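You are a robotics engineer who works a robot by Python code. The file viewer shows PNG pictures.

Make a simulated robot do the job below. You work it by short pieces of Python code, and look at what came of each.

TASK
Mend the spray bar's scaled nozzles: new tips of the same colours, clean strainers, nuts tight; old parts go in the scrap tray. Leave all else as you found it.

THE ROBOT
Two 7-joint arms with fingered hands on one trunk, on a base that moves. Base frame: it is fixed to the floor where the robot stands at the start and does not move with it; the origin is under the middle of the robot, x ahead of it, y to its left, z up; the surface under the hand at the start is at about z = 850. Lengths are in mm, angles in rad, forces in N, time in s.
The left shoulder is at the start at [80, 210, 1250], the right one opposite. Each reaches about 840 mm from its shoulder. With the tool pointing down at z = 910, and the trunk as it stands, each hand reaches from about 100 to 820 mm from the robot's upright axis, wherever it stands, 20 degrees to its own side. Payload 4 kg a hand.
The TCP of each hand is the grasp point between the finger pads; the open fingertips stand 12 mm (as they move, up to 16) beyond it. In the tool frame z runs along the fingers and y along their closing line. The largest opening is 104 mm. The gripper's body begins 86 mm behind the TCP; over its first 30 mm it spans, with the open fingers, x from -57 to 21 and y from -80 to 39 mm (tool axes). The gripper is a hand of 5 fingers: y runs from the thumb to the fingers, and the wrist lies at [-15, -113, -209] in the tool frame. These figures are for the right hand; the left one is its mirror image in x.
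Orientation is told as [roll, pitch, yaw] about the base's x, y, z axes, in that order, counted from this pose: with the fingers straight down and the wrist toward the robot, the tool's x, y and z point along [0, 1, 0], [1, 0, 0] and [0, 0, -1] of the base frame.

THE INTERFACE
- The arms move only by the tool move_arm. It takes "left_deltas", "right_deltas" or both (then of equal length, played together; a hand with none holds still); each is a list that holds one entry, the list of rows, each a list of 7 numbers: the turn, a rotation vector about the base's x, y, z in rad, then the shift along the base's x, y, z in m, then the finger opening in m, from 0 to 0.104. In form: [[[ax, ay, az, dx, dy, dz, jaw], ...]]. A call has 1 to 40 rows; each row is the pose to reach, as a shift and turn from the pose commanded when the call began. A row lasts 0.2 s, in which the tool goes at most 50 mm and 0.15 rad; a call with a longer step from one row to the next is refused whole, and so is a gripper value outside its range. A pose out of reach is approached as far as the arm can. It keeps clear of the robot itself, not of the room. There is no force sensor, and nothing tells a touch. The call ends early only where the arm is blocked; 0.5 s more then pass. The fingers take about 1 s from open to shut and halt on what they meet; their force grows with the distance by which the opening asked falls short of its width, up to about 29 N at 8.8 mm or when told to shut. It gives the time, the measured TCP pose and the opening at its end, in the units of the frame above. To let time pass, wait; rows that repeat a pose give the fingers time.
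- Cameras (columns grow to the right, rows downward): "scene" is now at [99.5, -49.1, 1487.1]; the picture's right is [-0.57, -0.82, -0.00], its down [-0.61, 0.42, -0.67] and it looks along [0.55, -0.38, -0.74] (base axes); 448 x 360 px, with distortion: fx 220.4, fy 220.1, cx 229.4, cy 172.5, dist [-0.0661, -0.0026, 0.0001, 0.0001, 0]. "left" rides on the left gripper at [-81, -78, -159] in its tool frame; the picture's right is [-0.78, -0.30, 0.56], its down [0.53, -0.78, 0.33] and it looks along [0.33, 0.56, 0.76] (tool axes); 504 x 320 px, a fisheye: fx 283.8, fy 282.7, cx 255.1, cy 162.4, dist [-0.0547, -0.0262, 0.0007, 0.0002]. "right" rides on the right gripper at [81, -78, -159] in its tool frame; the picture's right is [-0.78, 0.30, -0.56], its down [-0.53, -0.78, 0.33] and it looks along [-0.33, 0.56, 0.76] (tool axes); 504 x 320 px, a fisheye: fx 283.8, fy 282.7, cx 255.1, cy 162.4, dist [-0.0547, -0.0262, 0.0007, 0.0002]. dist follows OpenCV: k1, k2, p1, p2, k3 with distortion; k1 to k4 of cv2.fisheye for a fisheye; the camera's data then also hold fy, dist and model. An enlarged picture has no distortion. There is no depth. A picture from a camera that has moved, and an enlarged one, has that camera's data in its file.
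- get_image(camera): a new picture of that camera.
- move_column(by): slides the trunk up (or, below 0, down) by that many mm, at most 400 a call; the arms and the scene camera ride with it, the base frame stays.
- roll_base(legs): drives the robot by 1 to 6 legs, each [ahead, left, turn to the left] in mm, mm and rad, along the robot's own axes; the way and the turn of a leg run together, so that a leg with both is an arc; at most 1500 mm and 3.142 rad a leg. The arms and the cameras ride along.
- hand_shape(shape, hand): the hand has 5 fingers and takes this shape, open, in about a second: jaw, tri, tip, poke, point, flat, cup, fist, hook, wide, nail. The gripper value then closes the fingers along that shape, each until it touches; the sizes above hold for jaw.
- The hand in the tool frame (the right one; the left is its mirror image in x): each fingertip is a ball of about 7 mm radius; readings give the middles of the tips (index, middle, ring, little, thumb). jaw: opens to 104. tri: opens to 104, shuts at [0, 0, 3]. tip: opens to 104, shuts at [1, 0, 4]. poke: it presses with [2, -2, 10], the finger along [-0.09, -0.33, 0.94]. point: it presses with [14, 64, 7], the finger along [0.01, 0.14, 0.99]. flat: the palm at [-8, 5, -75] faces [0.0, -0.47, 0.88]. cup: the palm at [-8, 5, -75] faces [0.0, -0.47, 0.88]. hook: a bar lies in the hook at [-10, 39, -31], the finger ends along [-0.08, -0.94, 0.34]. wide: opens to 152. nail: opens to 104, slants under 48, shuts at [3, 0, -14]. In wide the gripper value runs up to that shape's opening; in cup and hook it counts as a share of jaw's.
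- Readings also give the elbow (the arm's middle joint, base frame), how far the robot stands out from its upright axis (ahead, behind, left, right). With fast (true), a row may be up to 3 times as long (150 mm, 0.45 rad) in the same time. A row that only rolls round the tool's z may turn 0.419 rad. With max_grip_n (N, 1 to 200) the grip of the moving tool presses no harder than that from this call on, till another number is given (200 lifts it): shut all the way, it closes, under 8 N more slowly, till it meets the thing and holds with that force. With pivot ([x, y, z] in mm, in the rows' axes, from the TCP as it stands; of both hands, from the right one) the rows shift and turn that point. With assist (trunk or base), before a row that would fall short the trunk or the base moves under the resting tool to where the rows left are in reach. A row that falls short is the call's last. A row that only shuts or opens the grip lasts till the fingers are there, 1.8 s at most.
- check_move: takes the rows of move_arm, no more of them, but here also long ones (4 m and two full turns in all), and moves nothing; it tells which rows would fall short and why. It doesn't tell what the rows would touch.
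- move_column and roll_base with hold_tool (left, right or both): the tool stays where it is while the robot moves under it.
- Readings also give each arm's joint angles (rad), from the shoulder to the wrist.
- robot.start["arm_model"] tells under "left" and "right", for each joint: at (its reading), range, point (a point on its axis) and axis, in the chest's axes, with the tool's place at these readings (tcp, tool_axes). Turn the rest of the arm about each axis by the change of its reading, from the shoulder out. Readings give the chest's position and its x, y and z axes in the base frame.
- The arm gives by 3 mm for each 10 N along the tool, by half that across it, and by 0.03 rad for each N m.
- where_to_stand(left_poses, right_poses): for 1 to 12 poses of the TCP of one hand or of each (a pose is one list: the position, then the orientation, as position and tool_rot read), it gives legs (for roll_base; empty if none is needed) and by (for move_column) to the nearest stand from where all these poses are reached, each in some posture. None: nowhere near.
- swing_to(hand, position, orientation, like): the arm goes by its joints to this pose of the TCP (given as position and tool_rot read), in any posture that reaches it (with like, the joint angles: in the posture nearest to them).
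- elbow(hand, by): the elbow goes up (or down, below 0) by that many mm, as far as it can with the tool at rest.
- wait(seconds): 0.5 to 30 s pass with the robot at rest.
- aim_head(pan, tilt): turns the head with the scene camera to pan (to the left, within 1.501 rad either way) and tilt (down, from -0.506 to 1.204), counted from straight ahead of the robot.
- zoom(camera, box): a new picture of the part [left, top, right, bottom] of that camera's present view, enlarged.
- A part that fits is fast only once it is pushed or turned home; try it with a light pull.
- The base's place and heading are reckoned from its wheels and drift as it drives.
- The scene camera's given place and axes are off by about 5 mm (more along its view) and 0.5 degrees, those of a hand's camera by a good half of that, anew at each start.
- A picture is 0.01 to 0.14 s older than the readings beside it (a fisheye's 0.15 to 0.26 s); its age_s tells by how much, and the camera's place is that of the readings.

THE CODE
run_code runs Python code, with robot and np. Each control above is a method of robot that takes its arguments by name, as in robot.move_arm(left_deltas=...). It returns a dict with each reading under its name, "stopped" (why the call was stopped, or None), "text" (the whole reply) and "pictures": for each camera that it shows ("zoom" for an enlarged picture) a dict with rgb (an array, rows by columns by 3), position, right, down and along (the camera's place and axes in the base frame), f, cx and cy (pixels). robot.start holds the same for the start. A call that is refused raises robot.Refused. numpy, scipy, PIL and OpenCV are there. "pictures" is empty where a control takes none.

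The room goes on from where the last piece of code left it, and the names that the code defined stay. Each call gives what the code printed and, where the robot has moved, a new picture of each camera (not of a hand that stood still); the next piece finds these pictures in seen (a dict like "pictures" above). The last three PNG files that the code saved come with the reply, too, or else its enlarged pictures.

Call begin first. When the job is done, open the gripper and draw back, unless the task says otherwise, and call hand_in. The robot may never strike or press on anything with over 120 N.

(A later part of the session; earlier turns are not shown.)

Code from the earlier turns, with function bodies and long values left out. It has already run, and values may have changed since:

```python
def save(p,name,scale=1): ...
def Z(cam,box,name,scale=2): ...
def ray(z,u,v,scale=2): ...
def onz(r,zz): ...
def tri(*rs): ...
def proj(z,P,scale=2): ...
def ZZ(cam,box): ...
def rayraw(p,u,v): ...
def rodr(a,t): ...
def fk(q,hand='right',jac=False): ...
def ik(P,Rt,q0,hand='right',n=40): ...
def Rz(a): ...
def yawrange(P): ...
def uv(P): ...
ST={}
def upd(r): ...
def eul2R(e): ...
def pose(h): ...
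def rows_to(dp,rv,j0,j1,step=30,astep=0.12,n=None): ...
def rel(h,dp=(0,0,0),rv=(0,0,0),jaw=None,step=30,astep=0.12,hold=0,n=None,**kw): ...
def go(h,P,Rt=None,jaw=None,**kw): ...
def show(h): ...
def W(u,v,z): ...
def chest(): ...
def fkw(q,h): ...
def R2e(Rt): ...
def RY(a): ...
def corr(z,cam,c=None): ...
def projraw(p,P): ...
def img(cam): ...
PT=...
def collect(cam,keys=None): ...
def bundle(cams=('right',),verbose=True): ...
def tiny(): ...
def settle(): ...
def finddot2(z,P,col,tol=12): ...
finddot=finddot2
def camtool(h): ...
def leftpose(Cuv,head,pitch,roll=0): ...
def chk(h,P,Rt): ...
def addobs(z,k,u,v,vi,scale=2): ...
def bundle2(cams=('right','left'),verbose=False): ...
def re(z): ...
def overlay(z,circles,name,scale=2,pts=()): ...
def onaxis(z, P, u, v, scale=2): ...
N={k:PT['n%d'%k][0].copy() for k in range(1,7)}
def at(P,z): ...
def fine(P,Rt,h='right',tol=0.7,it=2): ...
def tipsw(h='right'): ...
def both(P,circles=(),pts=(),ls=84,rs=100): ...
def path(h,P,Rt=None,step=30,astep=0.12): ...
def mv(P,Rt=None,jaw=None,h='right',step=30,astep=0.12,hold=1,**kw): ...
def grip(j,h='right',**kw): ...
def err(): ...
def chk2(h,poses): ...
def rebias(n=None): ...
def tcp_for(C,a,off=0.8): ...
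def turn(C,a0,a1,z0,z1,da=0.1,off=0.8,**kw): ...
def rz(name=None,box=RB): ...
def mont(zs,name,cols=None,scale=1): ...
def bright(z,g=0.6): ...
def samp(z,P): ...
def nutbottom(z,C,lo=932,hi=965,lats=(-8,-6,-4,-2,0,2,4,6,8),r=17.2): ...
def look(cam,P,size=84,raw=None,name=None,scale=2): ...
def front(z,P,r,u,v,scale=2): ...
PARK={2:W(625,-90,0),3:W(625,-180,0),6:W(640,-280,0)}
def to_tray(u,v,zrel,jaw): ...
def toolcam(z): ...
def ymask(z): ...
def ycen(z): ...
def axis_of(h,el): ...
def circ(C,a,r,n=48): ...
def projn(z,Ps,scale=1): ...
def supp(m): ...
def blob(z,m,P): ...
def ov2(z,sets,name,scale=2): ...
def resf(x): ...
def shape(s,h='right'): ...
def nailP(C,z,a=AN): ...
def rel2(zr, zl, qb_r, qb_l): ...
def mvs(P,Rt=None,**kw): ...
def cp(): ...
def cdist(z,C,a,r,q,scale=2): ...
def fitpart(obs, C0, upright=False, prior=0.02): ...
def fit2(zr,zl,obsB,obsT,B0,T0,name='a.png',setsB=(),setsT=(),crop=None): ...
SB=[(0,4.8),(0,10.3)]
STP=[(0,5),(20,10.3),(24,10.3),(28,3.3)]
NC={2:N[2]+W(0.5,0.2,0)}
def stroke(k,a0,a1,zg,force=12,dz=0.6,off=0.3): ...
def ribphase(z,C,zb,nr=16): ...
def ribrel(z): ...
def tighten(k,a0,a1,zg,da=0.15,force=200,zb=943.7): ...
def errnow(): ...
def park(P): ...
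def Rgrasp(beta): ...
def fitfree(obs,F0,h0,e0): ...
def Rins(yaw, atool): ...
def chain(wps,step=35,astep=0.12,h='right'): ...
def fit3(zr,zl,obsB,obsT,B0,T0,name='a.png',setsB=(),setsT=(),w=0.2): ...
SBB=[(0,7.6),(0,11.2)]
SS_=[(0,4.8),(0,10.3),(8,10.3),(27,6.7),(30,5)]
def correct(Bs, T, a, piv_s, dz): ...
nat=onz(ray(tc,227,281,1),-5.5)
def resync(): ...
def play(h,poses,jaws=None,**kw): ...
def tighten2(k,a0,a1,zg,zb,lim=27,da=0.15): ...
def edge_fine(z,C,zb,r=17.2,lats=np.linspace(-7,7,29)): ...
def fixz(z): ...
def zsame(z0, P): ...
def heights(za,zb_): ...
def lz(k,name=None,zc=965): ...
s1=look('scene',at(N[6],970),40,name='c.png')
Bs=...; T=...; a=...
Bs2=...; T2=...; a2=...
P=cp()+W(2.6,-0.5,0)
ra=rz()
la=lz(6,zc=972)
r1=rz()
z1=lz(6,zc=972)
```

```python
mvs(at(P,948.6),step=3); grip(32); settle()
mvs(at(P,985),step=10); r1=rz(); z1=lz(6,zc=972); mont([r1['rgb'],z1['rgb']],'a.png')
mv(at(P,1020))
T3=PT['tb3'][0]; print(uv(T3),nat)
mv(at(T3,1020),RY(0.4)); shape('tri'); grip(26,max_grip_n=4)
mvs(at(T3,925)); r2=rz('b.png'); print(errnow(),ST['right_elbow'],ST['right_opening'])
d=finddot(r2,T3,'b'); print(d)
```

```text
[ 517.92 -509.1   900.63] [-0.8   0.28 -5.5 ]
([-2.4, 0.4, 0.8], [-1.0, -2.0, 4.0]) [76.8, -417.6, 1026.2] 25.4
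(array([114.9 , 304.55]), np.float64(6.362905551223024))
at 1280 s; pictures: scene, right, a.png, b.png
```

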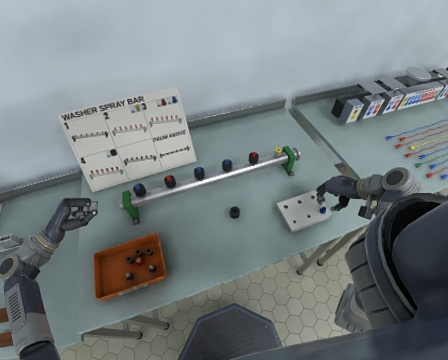

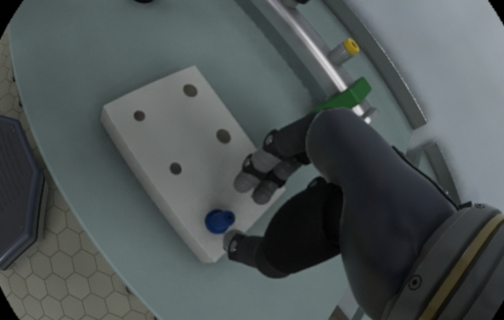

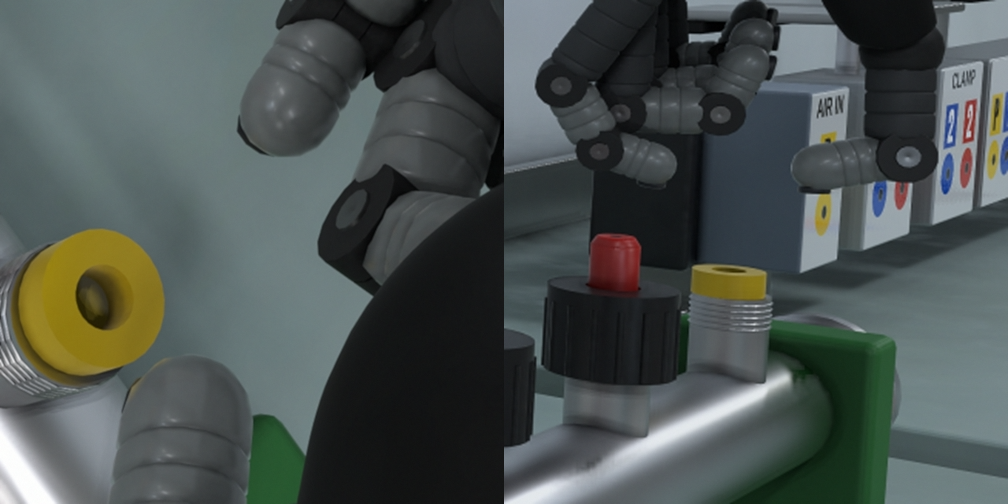

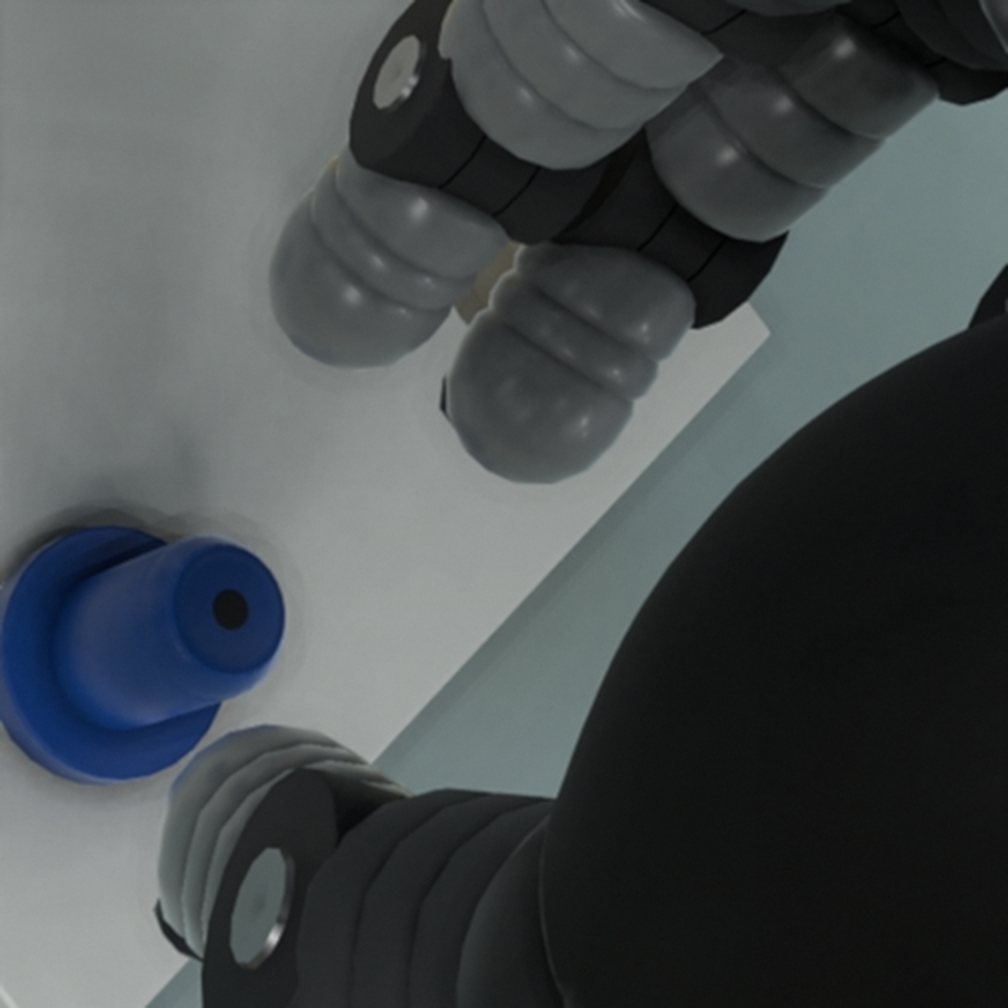

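```python
tc=toolcam(r2); q=onz(ray(tc,*d[0],1),925-900); print(q)
P=cp()+RY(0.4)@np.array([q[0]-nat[0],q[1]-nat[1]-0.7,0])*0.7
mvs(at(P,894.5),step=10); r3=rz(); d=finddot(r3,T3,'b'); q=onz(ray(tc,*d[0],1),nat[2]); sh=q-nat; sh[1]-=0.7; print(d,q,sh)
if np.linalg.norm(sh)>0.5:
    P=cp()+RY(0.4)@sh; mvs(P); r3=rz(); d=finddot(r3,T3,'b'); q=onz(ray(tc,*d[0],1),nat[2]); sh=q-nat; sh[1]-=0.7; print(d,q,sh)
save(r3,'a.png',2); look('scene',T3,40,name='b.png')
```

```text
[ 0.56  1.7  25.  ]
(array([218.13, 268.62]), np.float64(6.9833922931768715)) [ 1.14  1.18 -5.5 ] [1.94 0.2  0.  ]
(array([231.9 , 278.06]), np.float64(6.07670159984563)) [-1.38  1.06 -5.5 ] [-0.58  0.07  0.  ]
at 1283 s; pictures: scene, right, a.png, b.png
```

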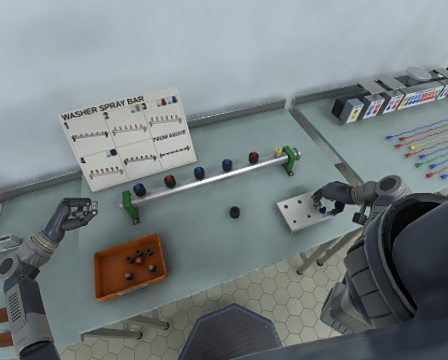

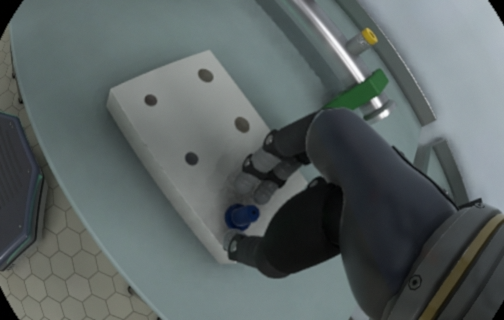

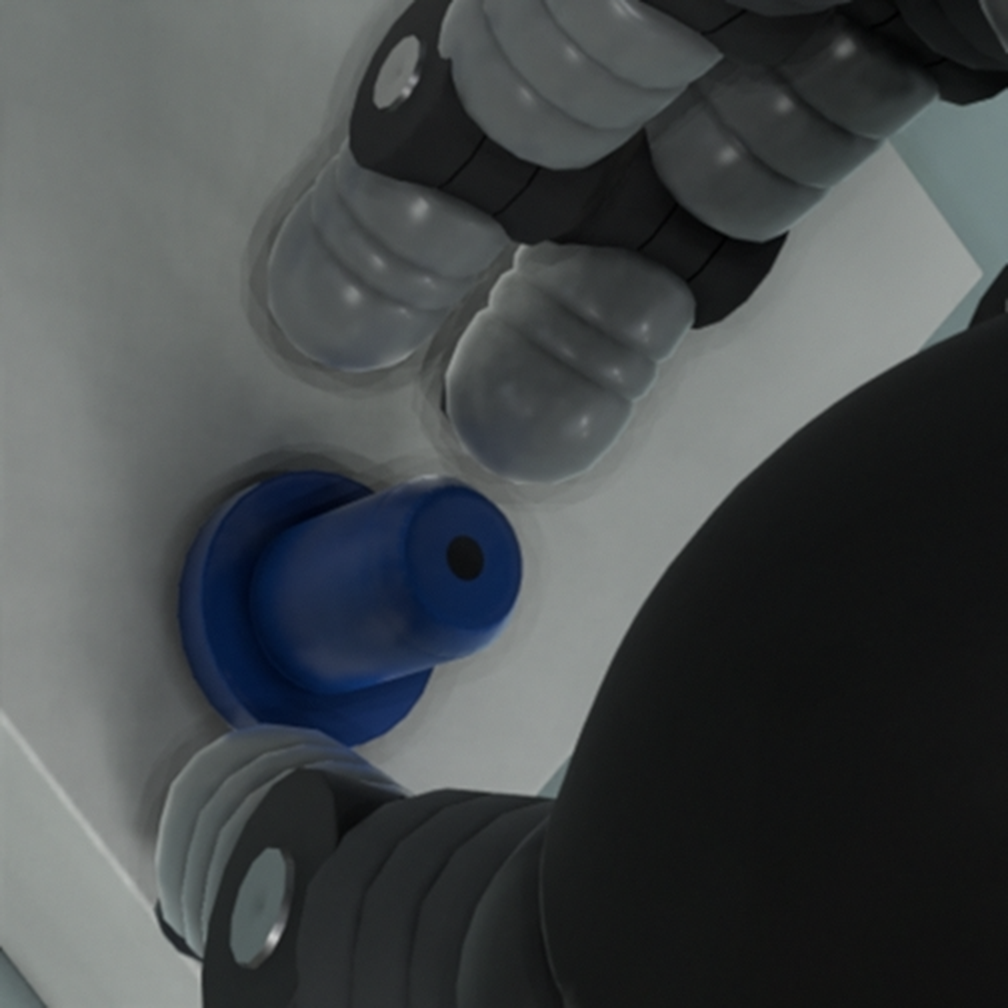

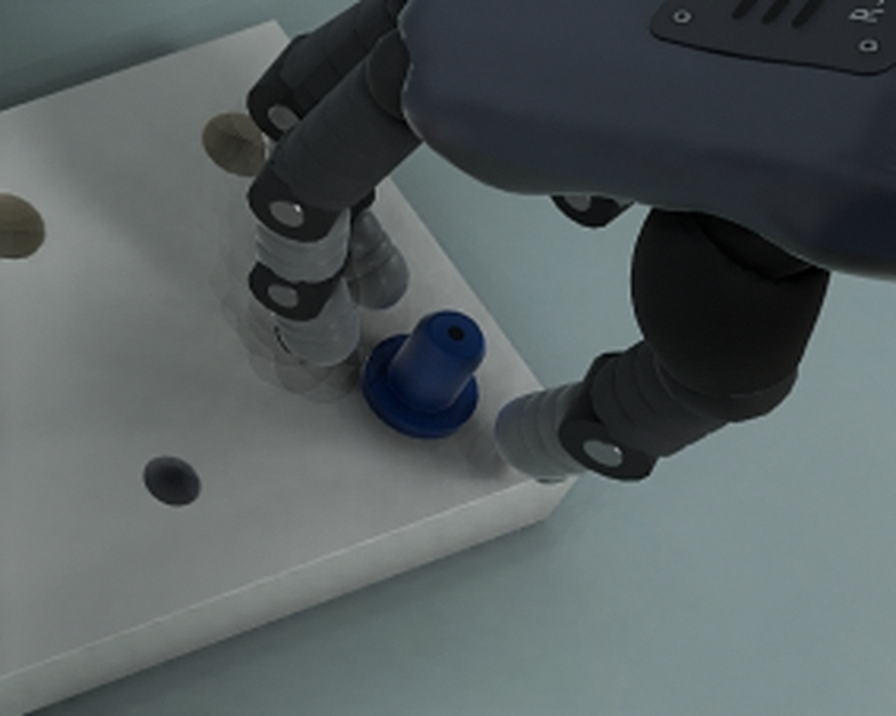

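```python
P=cp()+RY(0.4)@np.array([-0.3,0,0]); mv(P)
grip(0,max_grip_n=4); settle(); ra=rz(); print(ST['right_opening'],finddot(ra,T3,'b'))
mvs(at(P,906.5),step=5); rb_=rz(); print(ST['right_opening'],finddot(rb_,at(T3,912),'b'))
mont([ra['rgb'],rb_['rgb']],'a.png'); look('scene',at(T3,905),40,name='b.png')
```

```text
4.2 (array([227.58, 275.37]), np.float64(7.133635357159893))
3.3 (array([227.77, 275.49]), np.float64(7.350249523512664))
at 1287 s; pictures: scene, right, a.png, b.png
```

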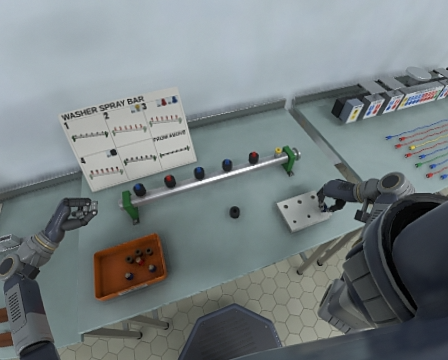

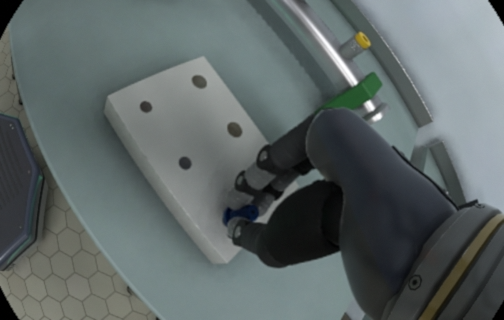

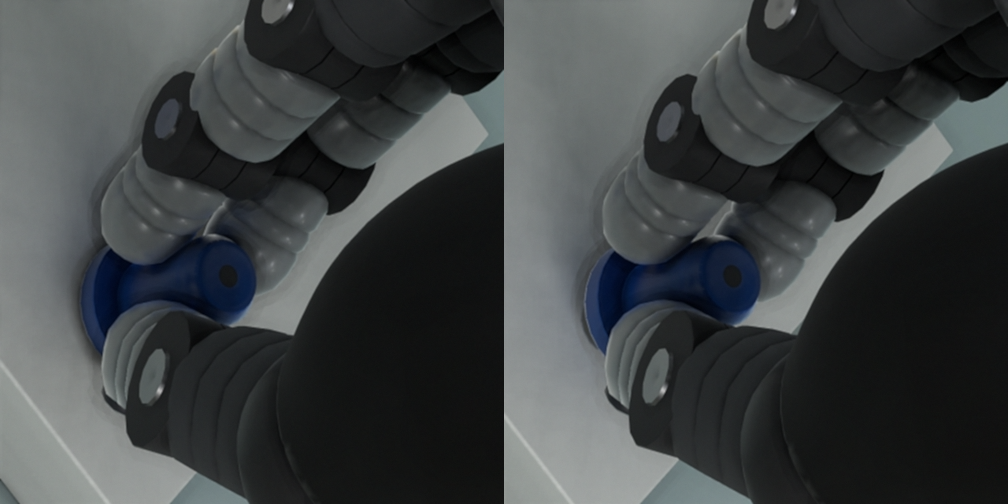

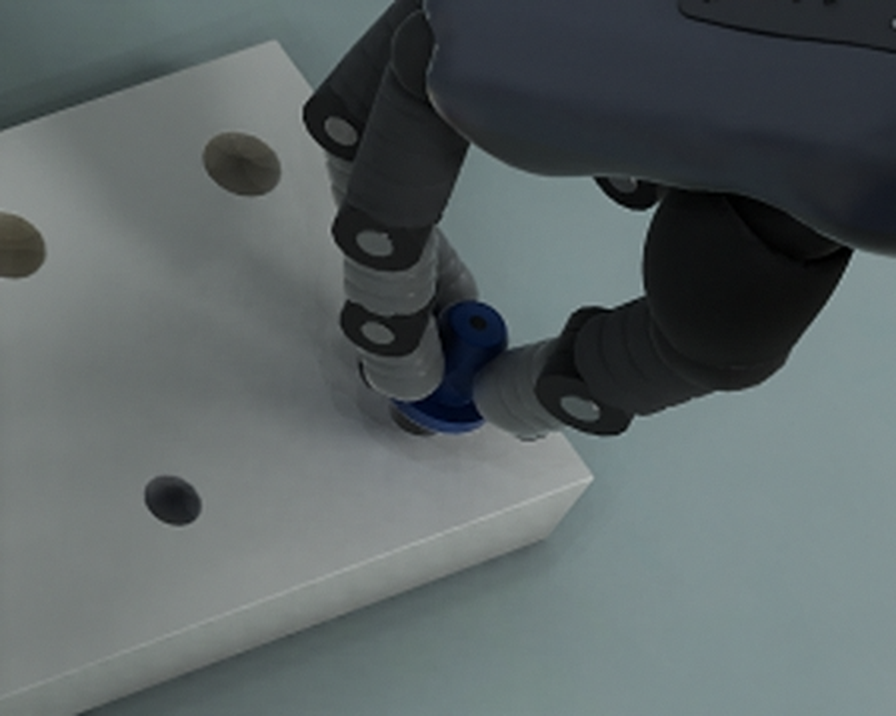

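```python
mv(at(P,1020),step=20); mv(at(N[6],1020)+W(1.5,0,0),step=25); mvs(at(N[6],994)+W(1.5,0,0),step=10)
r1=rz('a.png'); z1=lz(6,'b.png',zc=975); s1=look('scene',at(N[6],975),40,name='c.png'); print(ST['right_opening'],finddot(r1,at(N[6],1000),'b'),errnow())
```

```text
3.6 (array([231.13, 276.41]), np.float64(6.626999508441783)) ([0.9, 0.5, 0.6], [-1.0, -2.0, 4.0])
at 1293 s; pictures: scene, right, a.png, b.png, c.png
```

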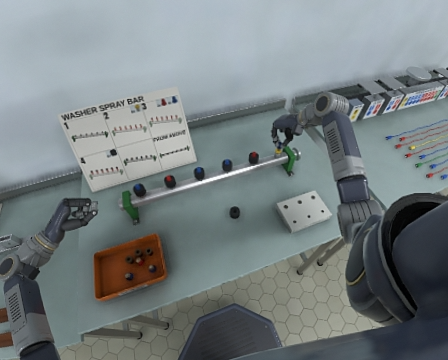

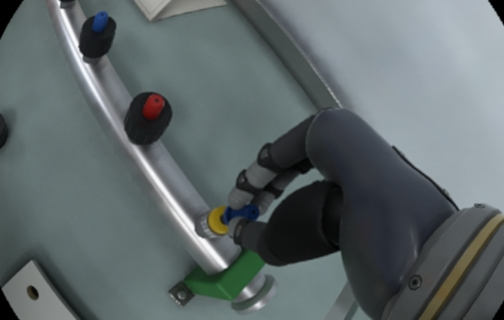

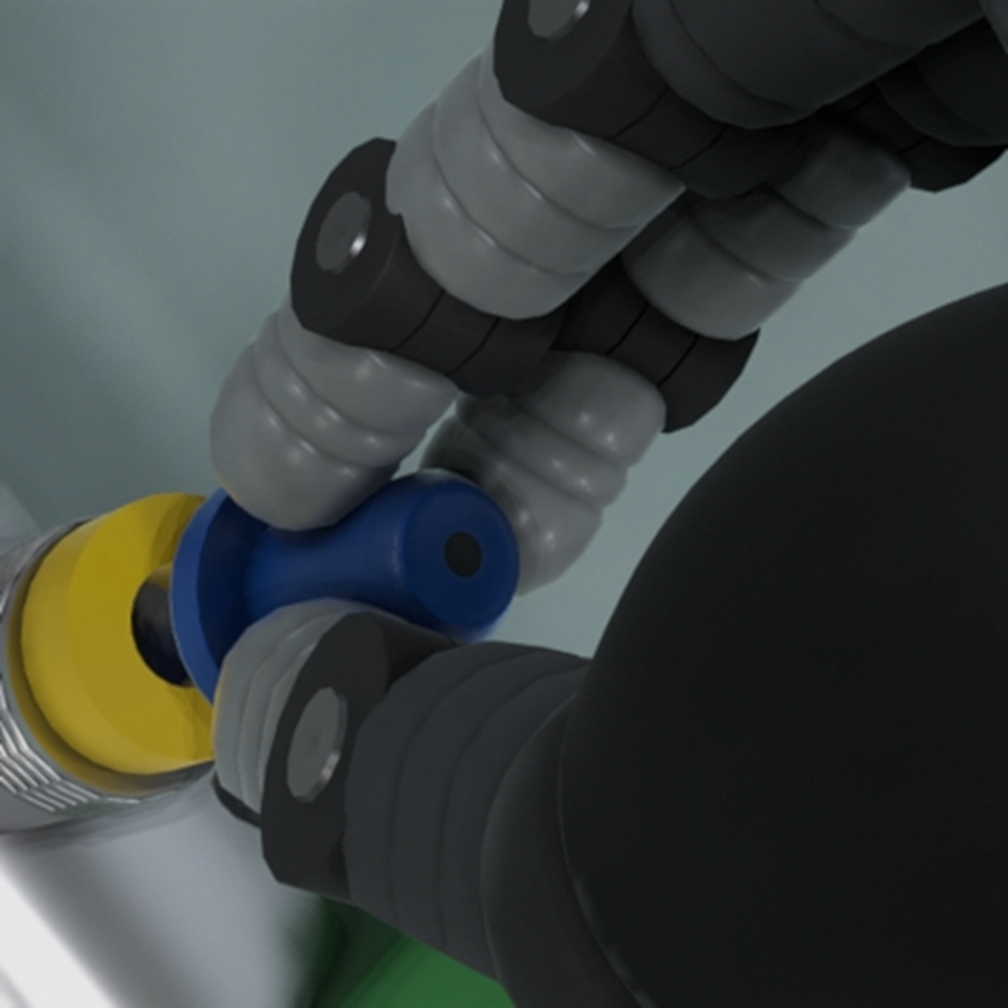

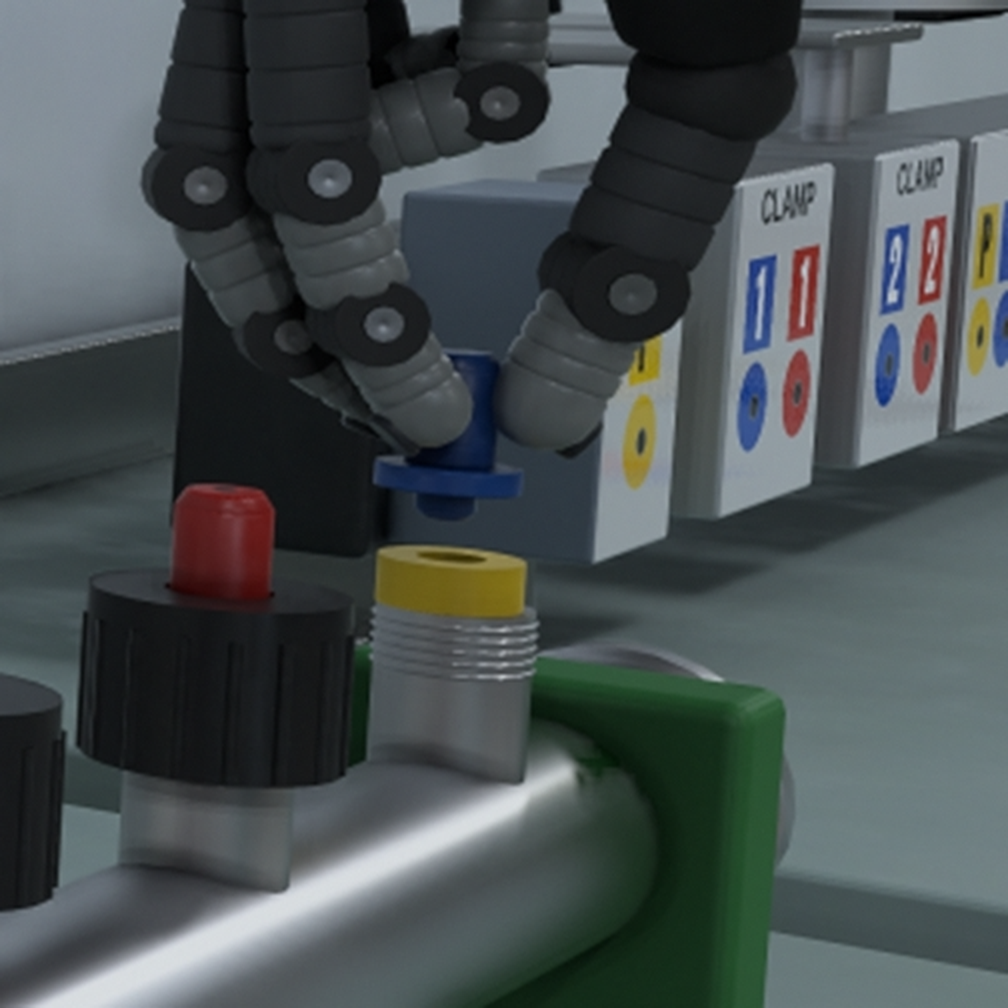

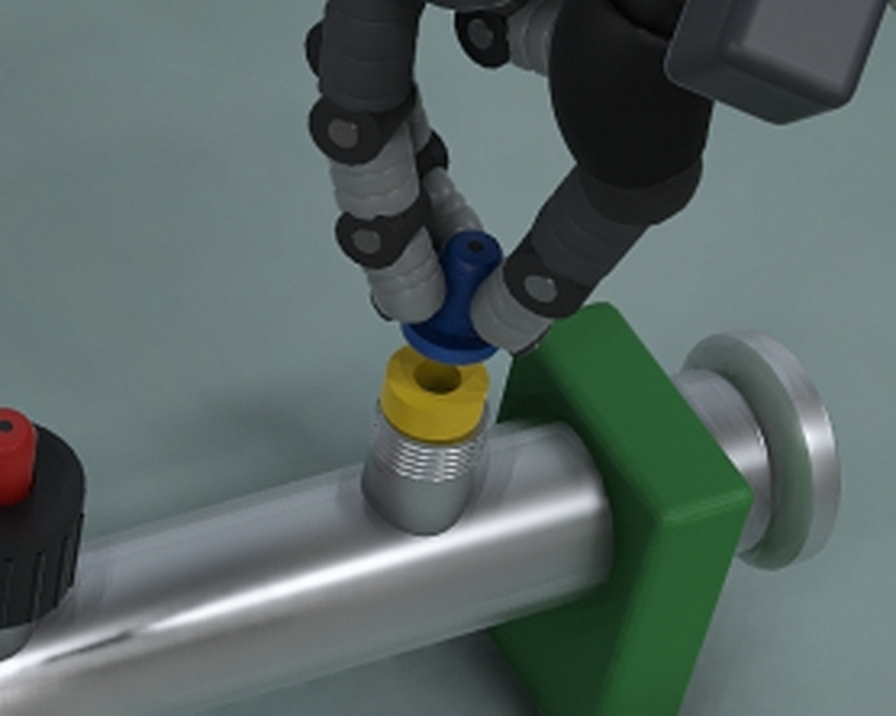

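```python
obsL=[('l',20,10.3,(375,461)),('l',20,10.3,(523,471)),('l',24,10.3,(374,482)),('l',24,10.3,(522,494)),('l',28,0,(446,515)),('l',0,0,(456,353))]
Bs,T,a=fit2(r1,z1,[('r',0,4.8,(133,622)),('r',0,4.8,(165,566)),('r',0,4.8,(180,685)),('r',0,10.3,(68,630)),('r',0,10.3,(180,493)),('r',8,10.3,(22,640)),('r',8,10.3,(140,772)),('l',0,0,(453,556))],
   [('r',0,0,(462,553)),('r',20,10.3,(197,600)),('r',24,10.3,(170,590)),('r',24,10.3,(205,690))]+obsL,at(N[6],964),at(N[6],1000),'a.png',SB,STP)
Bs2,T2,a2=fit3(s1,z1,[('r',0,0,(437,377)),('l',0,0,(453,556))],[('r',0,0,(475,246)),('r',24,10.3,(401,332)),('r',24,10.3,(452,364)),('r',24,10.3,(490,357))]+obsL,at(N[6],964),at(N[6],1000),'b.png',SB,STP)
print(uv(T+a*28-Bs),uv(T2+a2*28-Bs2))
```

```text
B [ 760.41 -452.03  964.68] T-B [ 2.13 -2.48 34.43] tilt deg [0.63 0.03] camoff [-0.81  0.35 -1.03] res [-1.  0.  0.  0.  2.  1.  2.  0. -1.  1. -2.  0.  2. -4.  2.  2.  2.  3. -1. -1.  3. -4.]
B [ 760.45 -452.17  964.54] T-B [ 2.42 -2.65 34.52] tilt deg [ 0.05 -0.34] camoff [-3.23  4.01 -1.26] res [ 0.  0.  0.  0. -2. -1.  2. -1. -0.  2.  2.  3.  3. -1. -1.  1. -4.]
[ 2.44 -2.47  6.43] [ 2.44 -2.81  6.52]
at 1293 s; pictures: a.png, b.png
```

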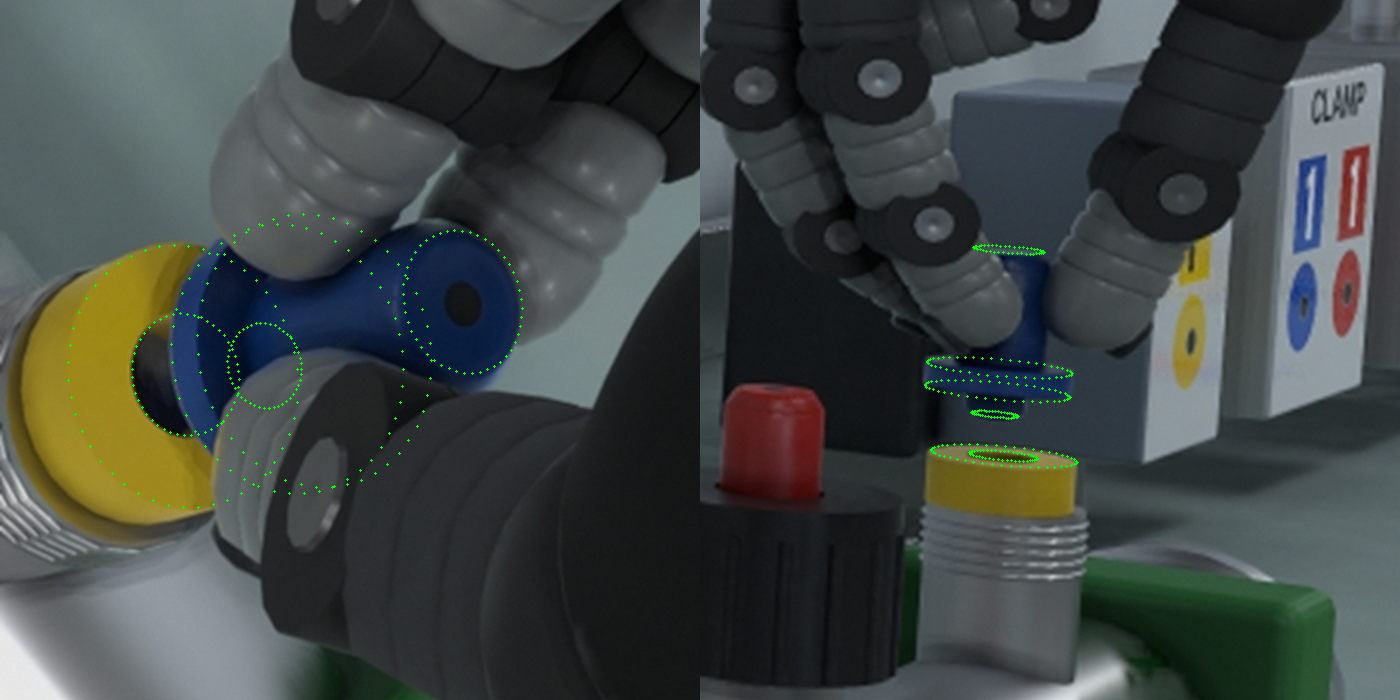

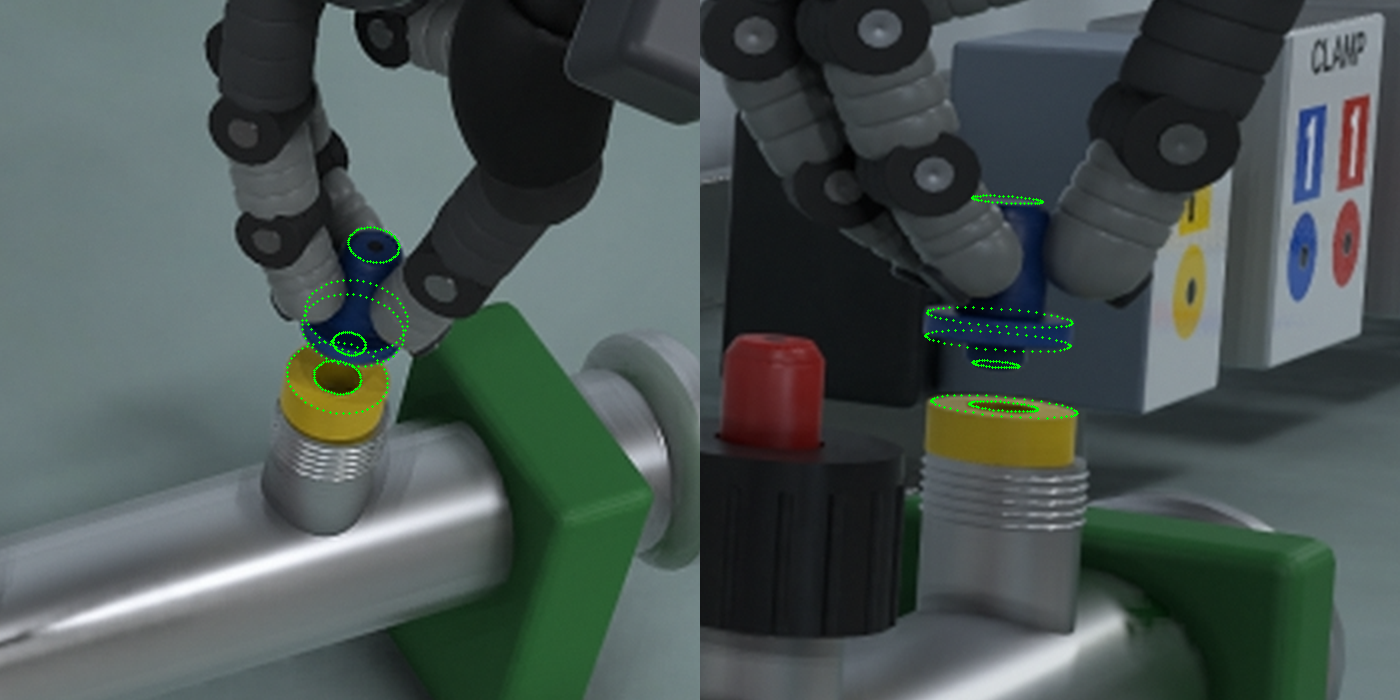

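```python
P=cp()+W(-2.4,2.6,0); mvs(at(P,989.5),step=3)
r1=rz('a.png'); z1=lz(6,'b.png',zc=975); s1=look('scene',at(N[6],975),40,name='c.png'); print(ST['right_opening'],finddot(r1,at(N[6],996),'b'),errnow())
```

```text
3.6 (array([231.1 , 276.48]), np.float64(6.501912700247892)) ([-0.2, -0.8, 0.2], [-1.0, -2.0, 4.0])
at 1295 s; pictures: scene, right, a.png, b.png, c.png
```

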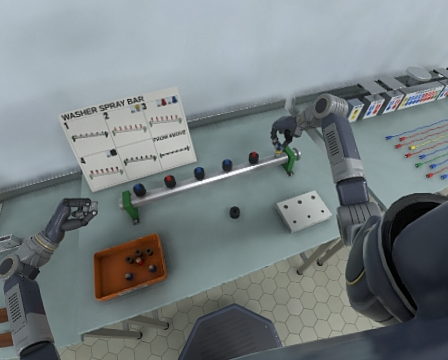

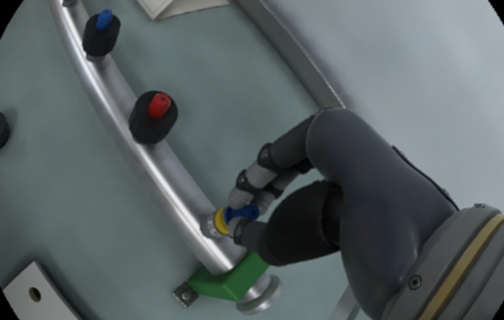

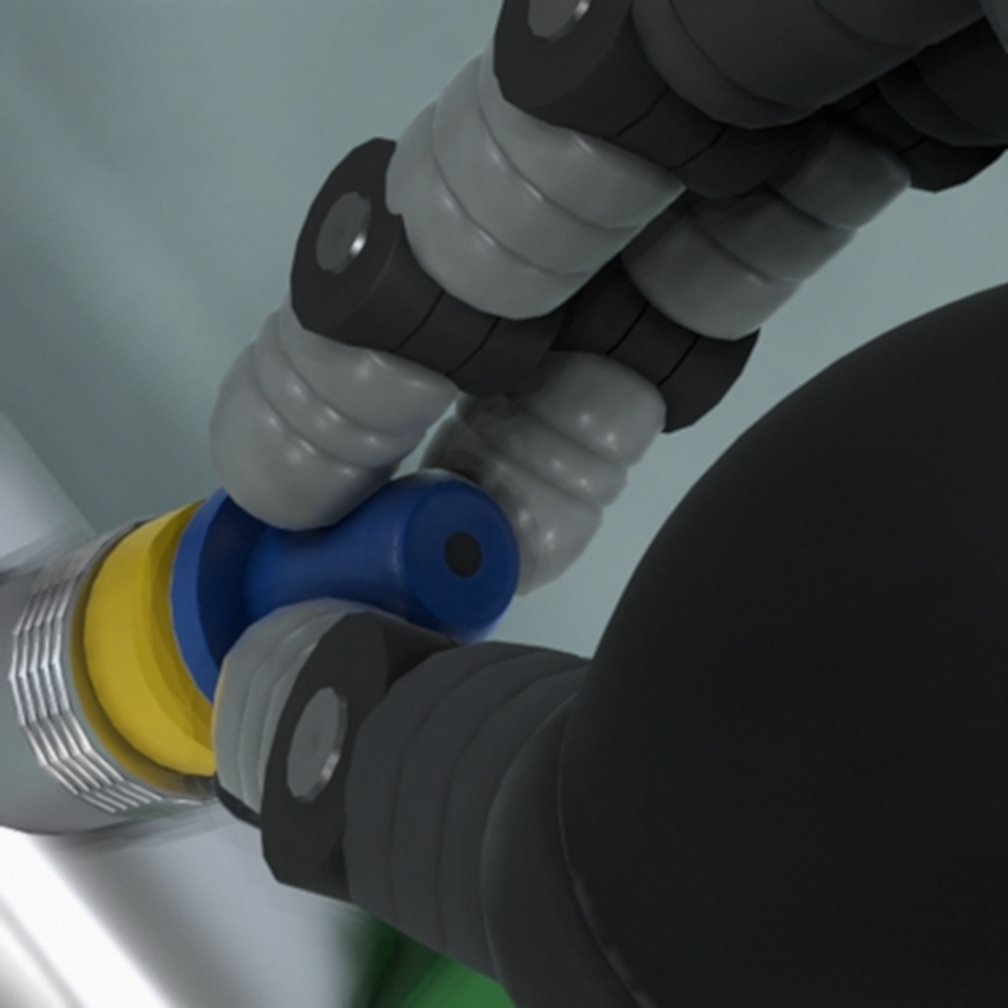

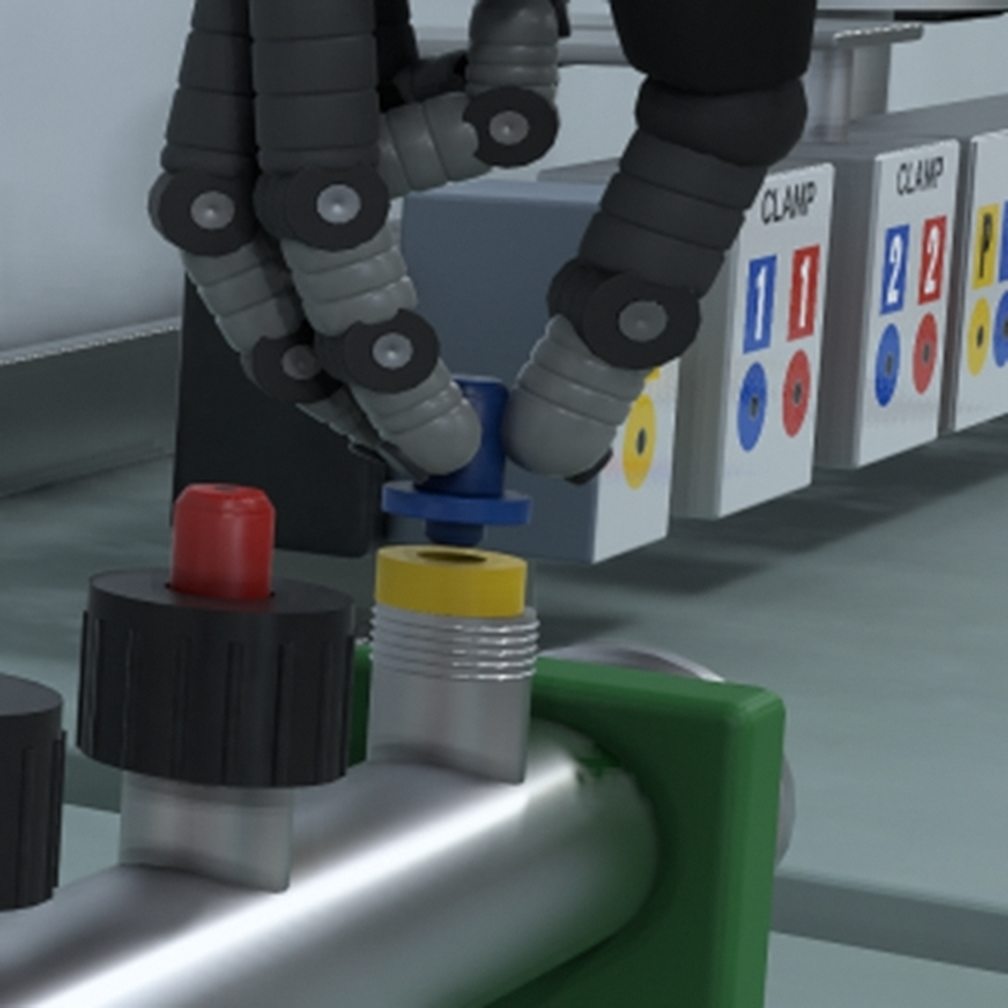

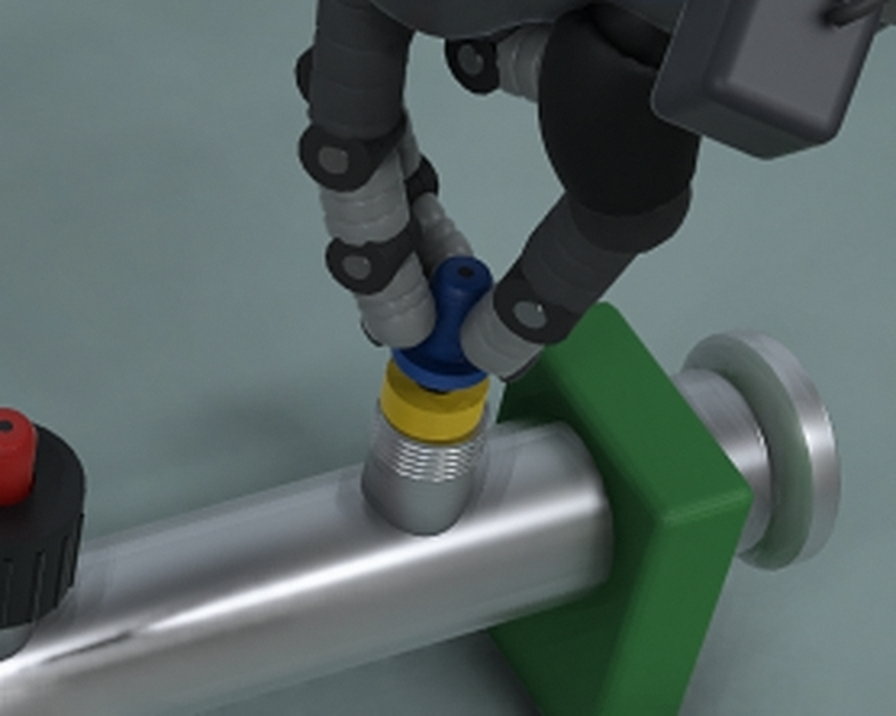

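```python
P=cp()+W(0.25,0,0); mvs(at(P,985.5),step=2); ra=rz(); la=lz(6,zc=975); print(finddot(ra,at(N[6],992),'b'))
mvs(at(P,983),step=2); r1=rz(); z1=lz(6,'b.png',zc=975); print(finddot(r1,at(N[6],990),'b'),errnow())
mont([ra['rgb'],r1['rgb']],'a.png')
```

```text
(array([231.08, 276.45]), np.float64(6.48585818424595))
(array([229.33, 274.93]), np.float64(6.665969534741567)) ([0.0, 1.3, 0.1], [-1.0, -2.0, 4.0])
at 1297 s; pictures: scene, right, b.png, a.png
```

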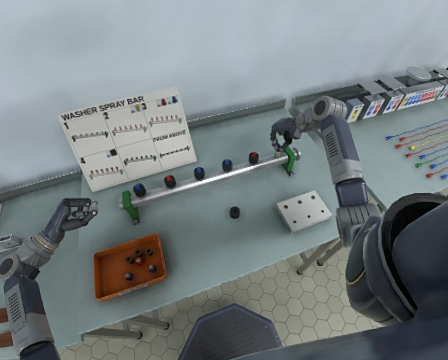

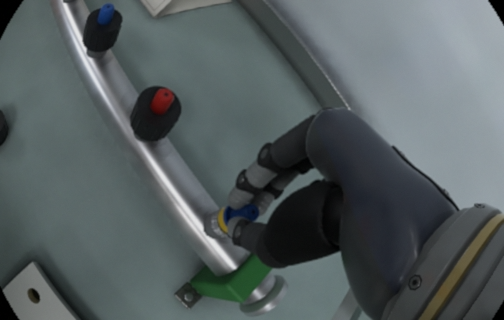

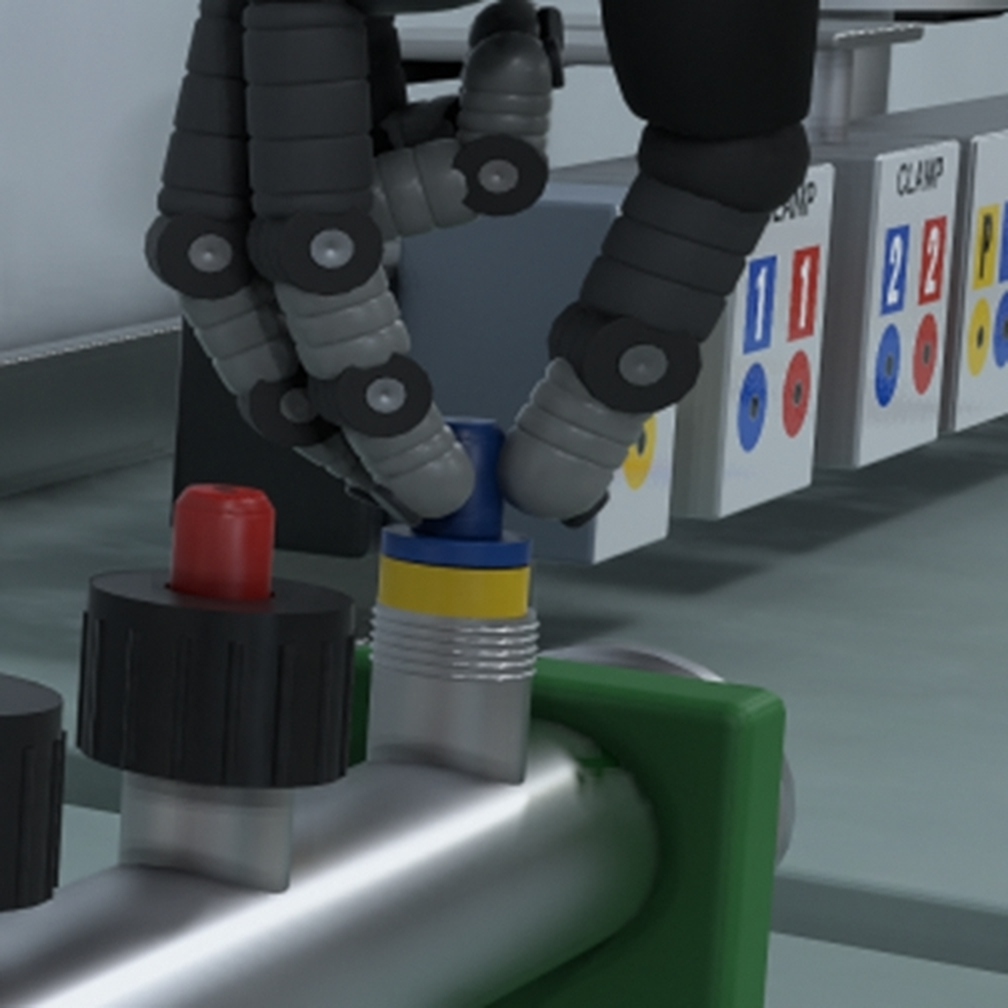

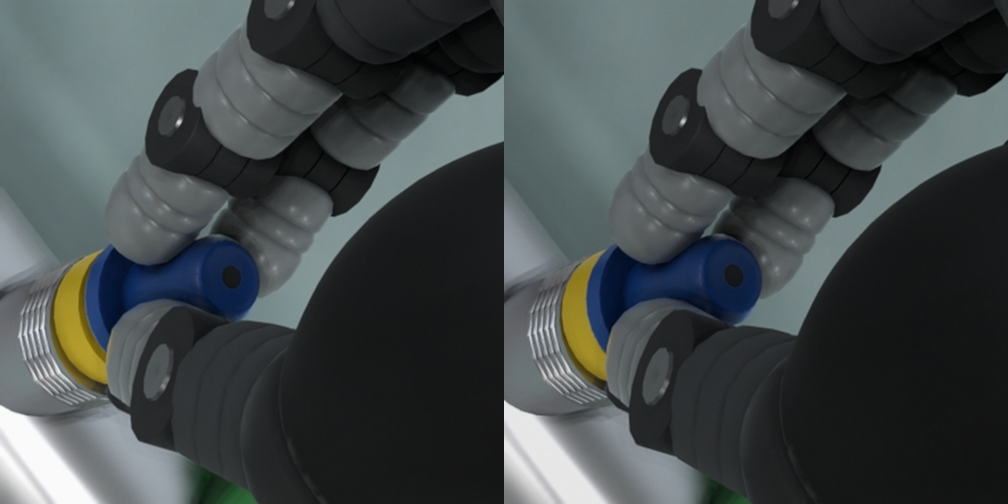

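```python
P6tip=cp().copy()
grip(26); settle(); mvs(at(P,1020),step=10); z1=lz(6,'a.png',zc=975)
grip(52); mv(at(PARK[6],1020),RY(0.4)); mvs(at(PARK[6],905)); r1=rz('b.png'); print(errnow(),ST['right_elbow'],ST['right_opening'],uv(P6tip),uv(NC[6]),uv(N[6]))
```

```text
([-1.3, 0.1, 0.3], [-1.0, -2.0, 4.0]) [122.0, -339.1, 1016.2] 50.1 [ 758.64 -449.74  983.  ] [ 759.03 -451.61  986.77] [ 759.29 -452.34  986.77]
at 1306 s; pictures: scene, right, a.png, b.png
```

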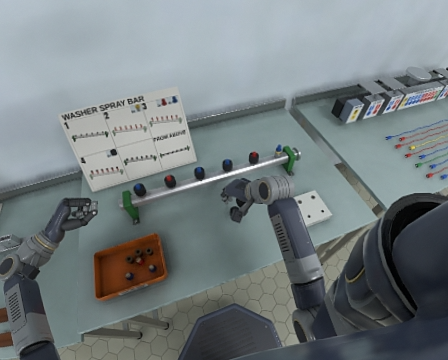

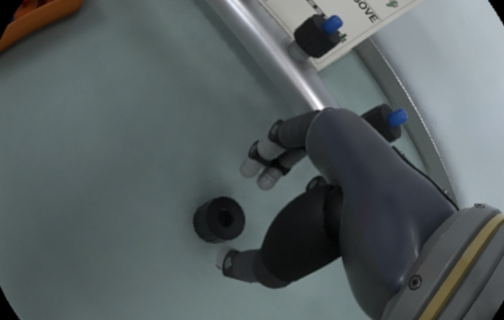

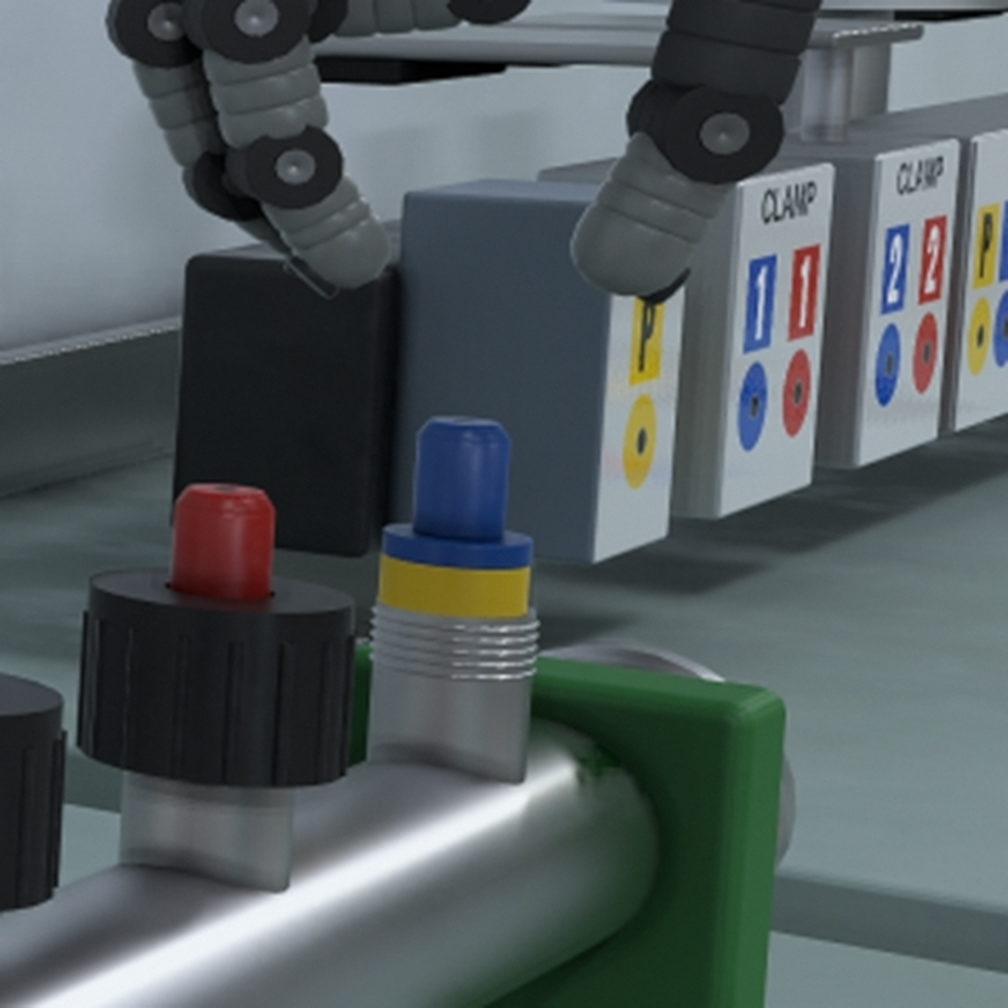

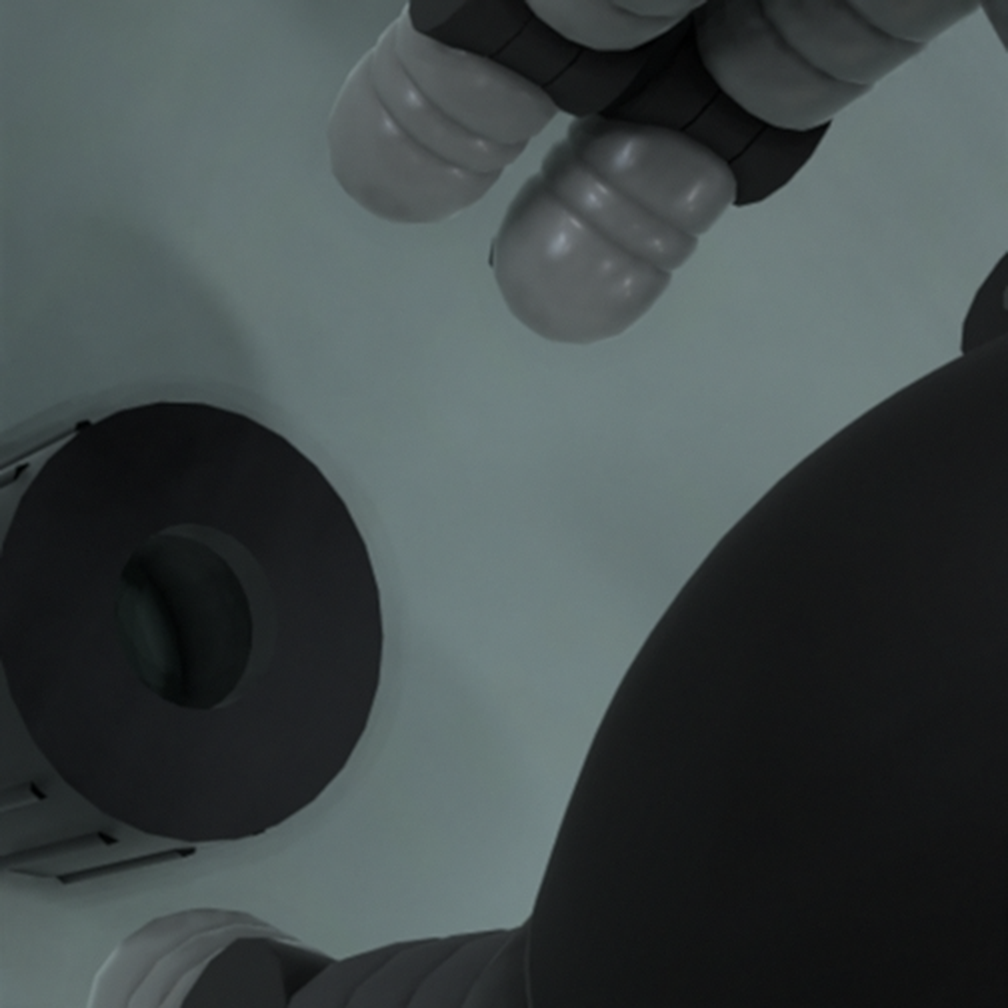

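```python
q=onz(ray(tc,195,616,2),905-875.2); print(q)
P=cp()+RY(0.4)@np.array([q[0]-0.2,q[1]-1.0,0])*0.7
mvs(at(P,868.5),step=10); r1=rz('a.png'); print(errnow())
```

```text
[ 1.13  1.74 29.8 ]
([-0.4, 1.6, 2.7], [-1.0, -2.0, 4.0])
at 1308 s; pictures: scene, right, a.png
```

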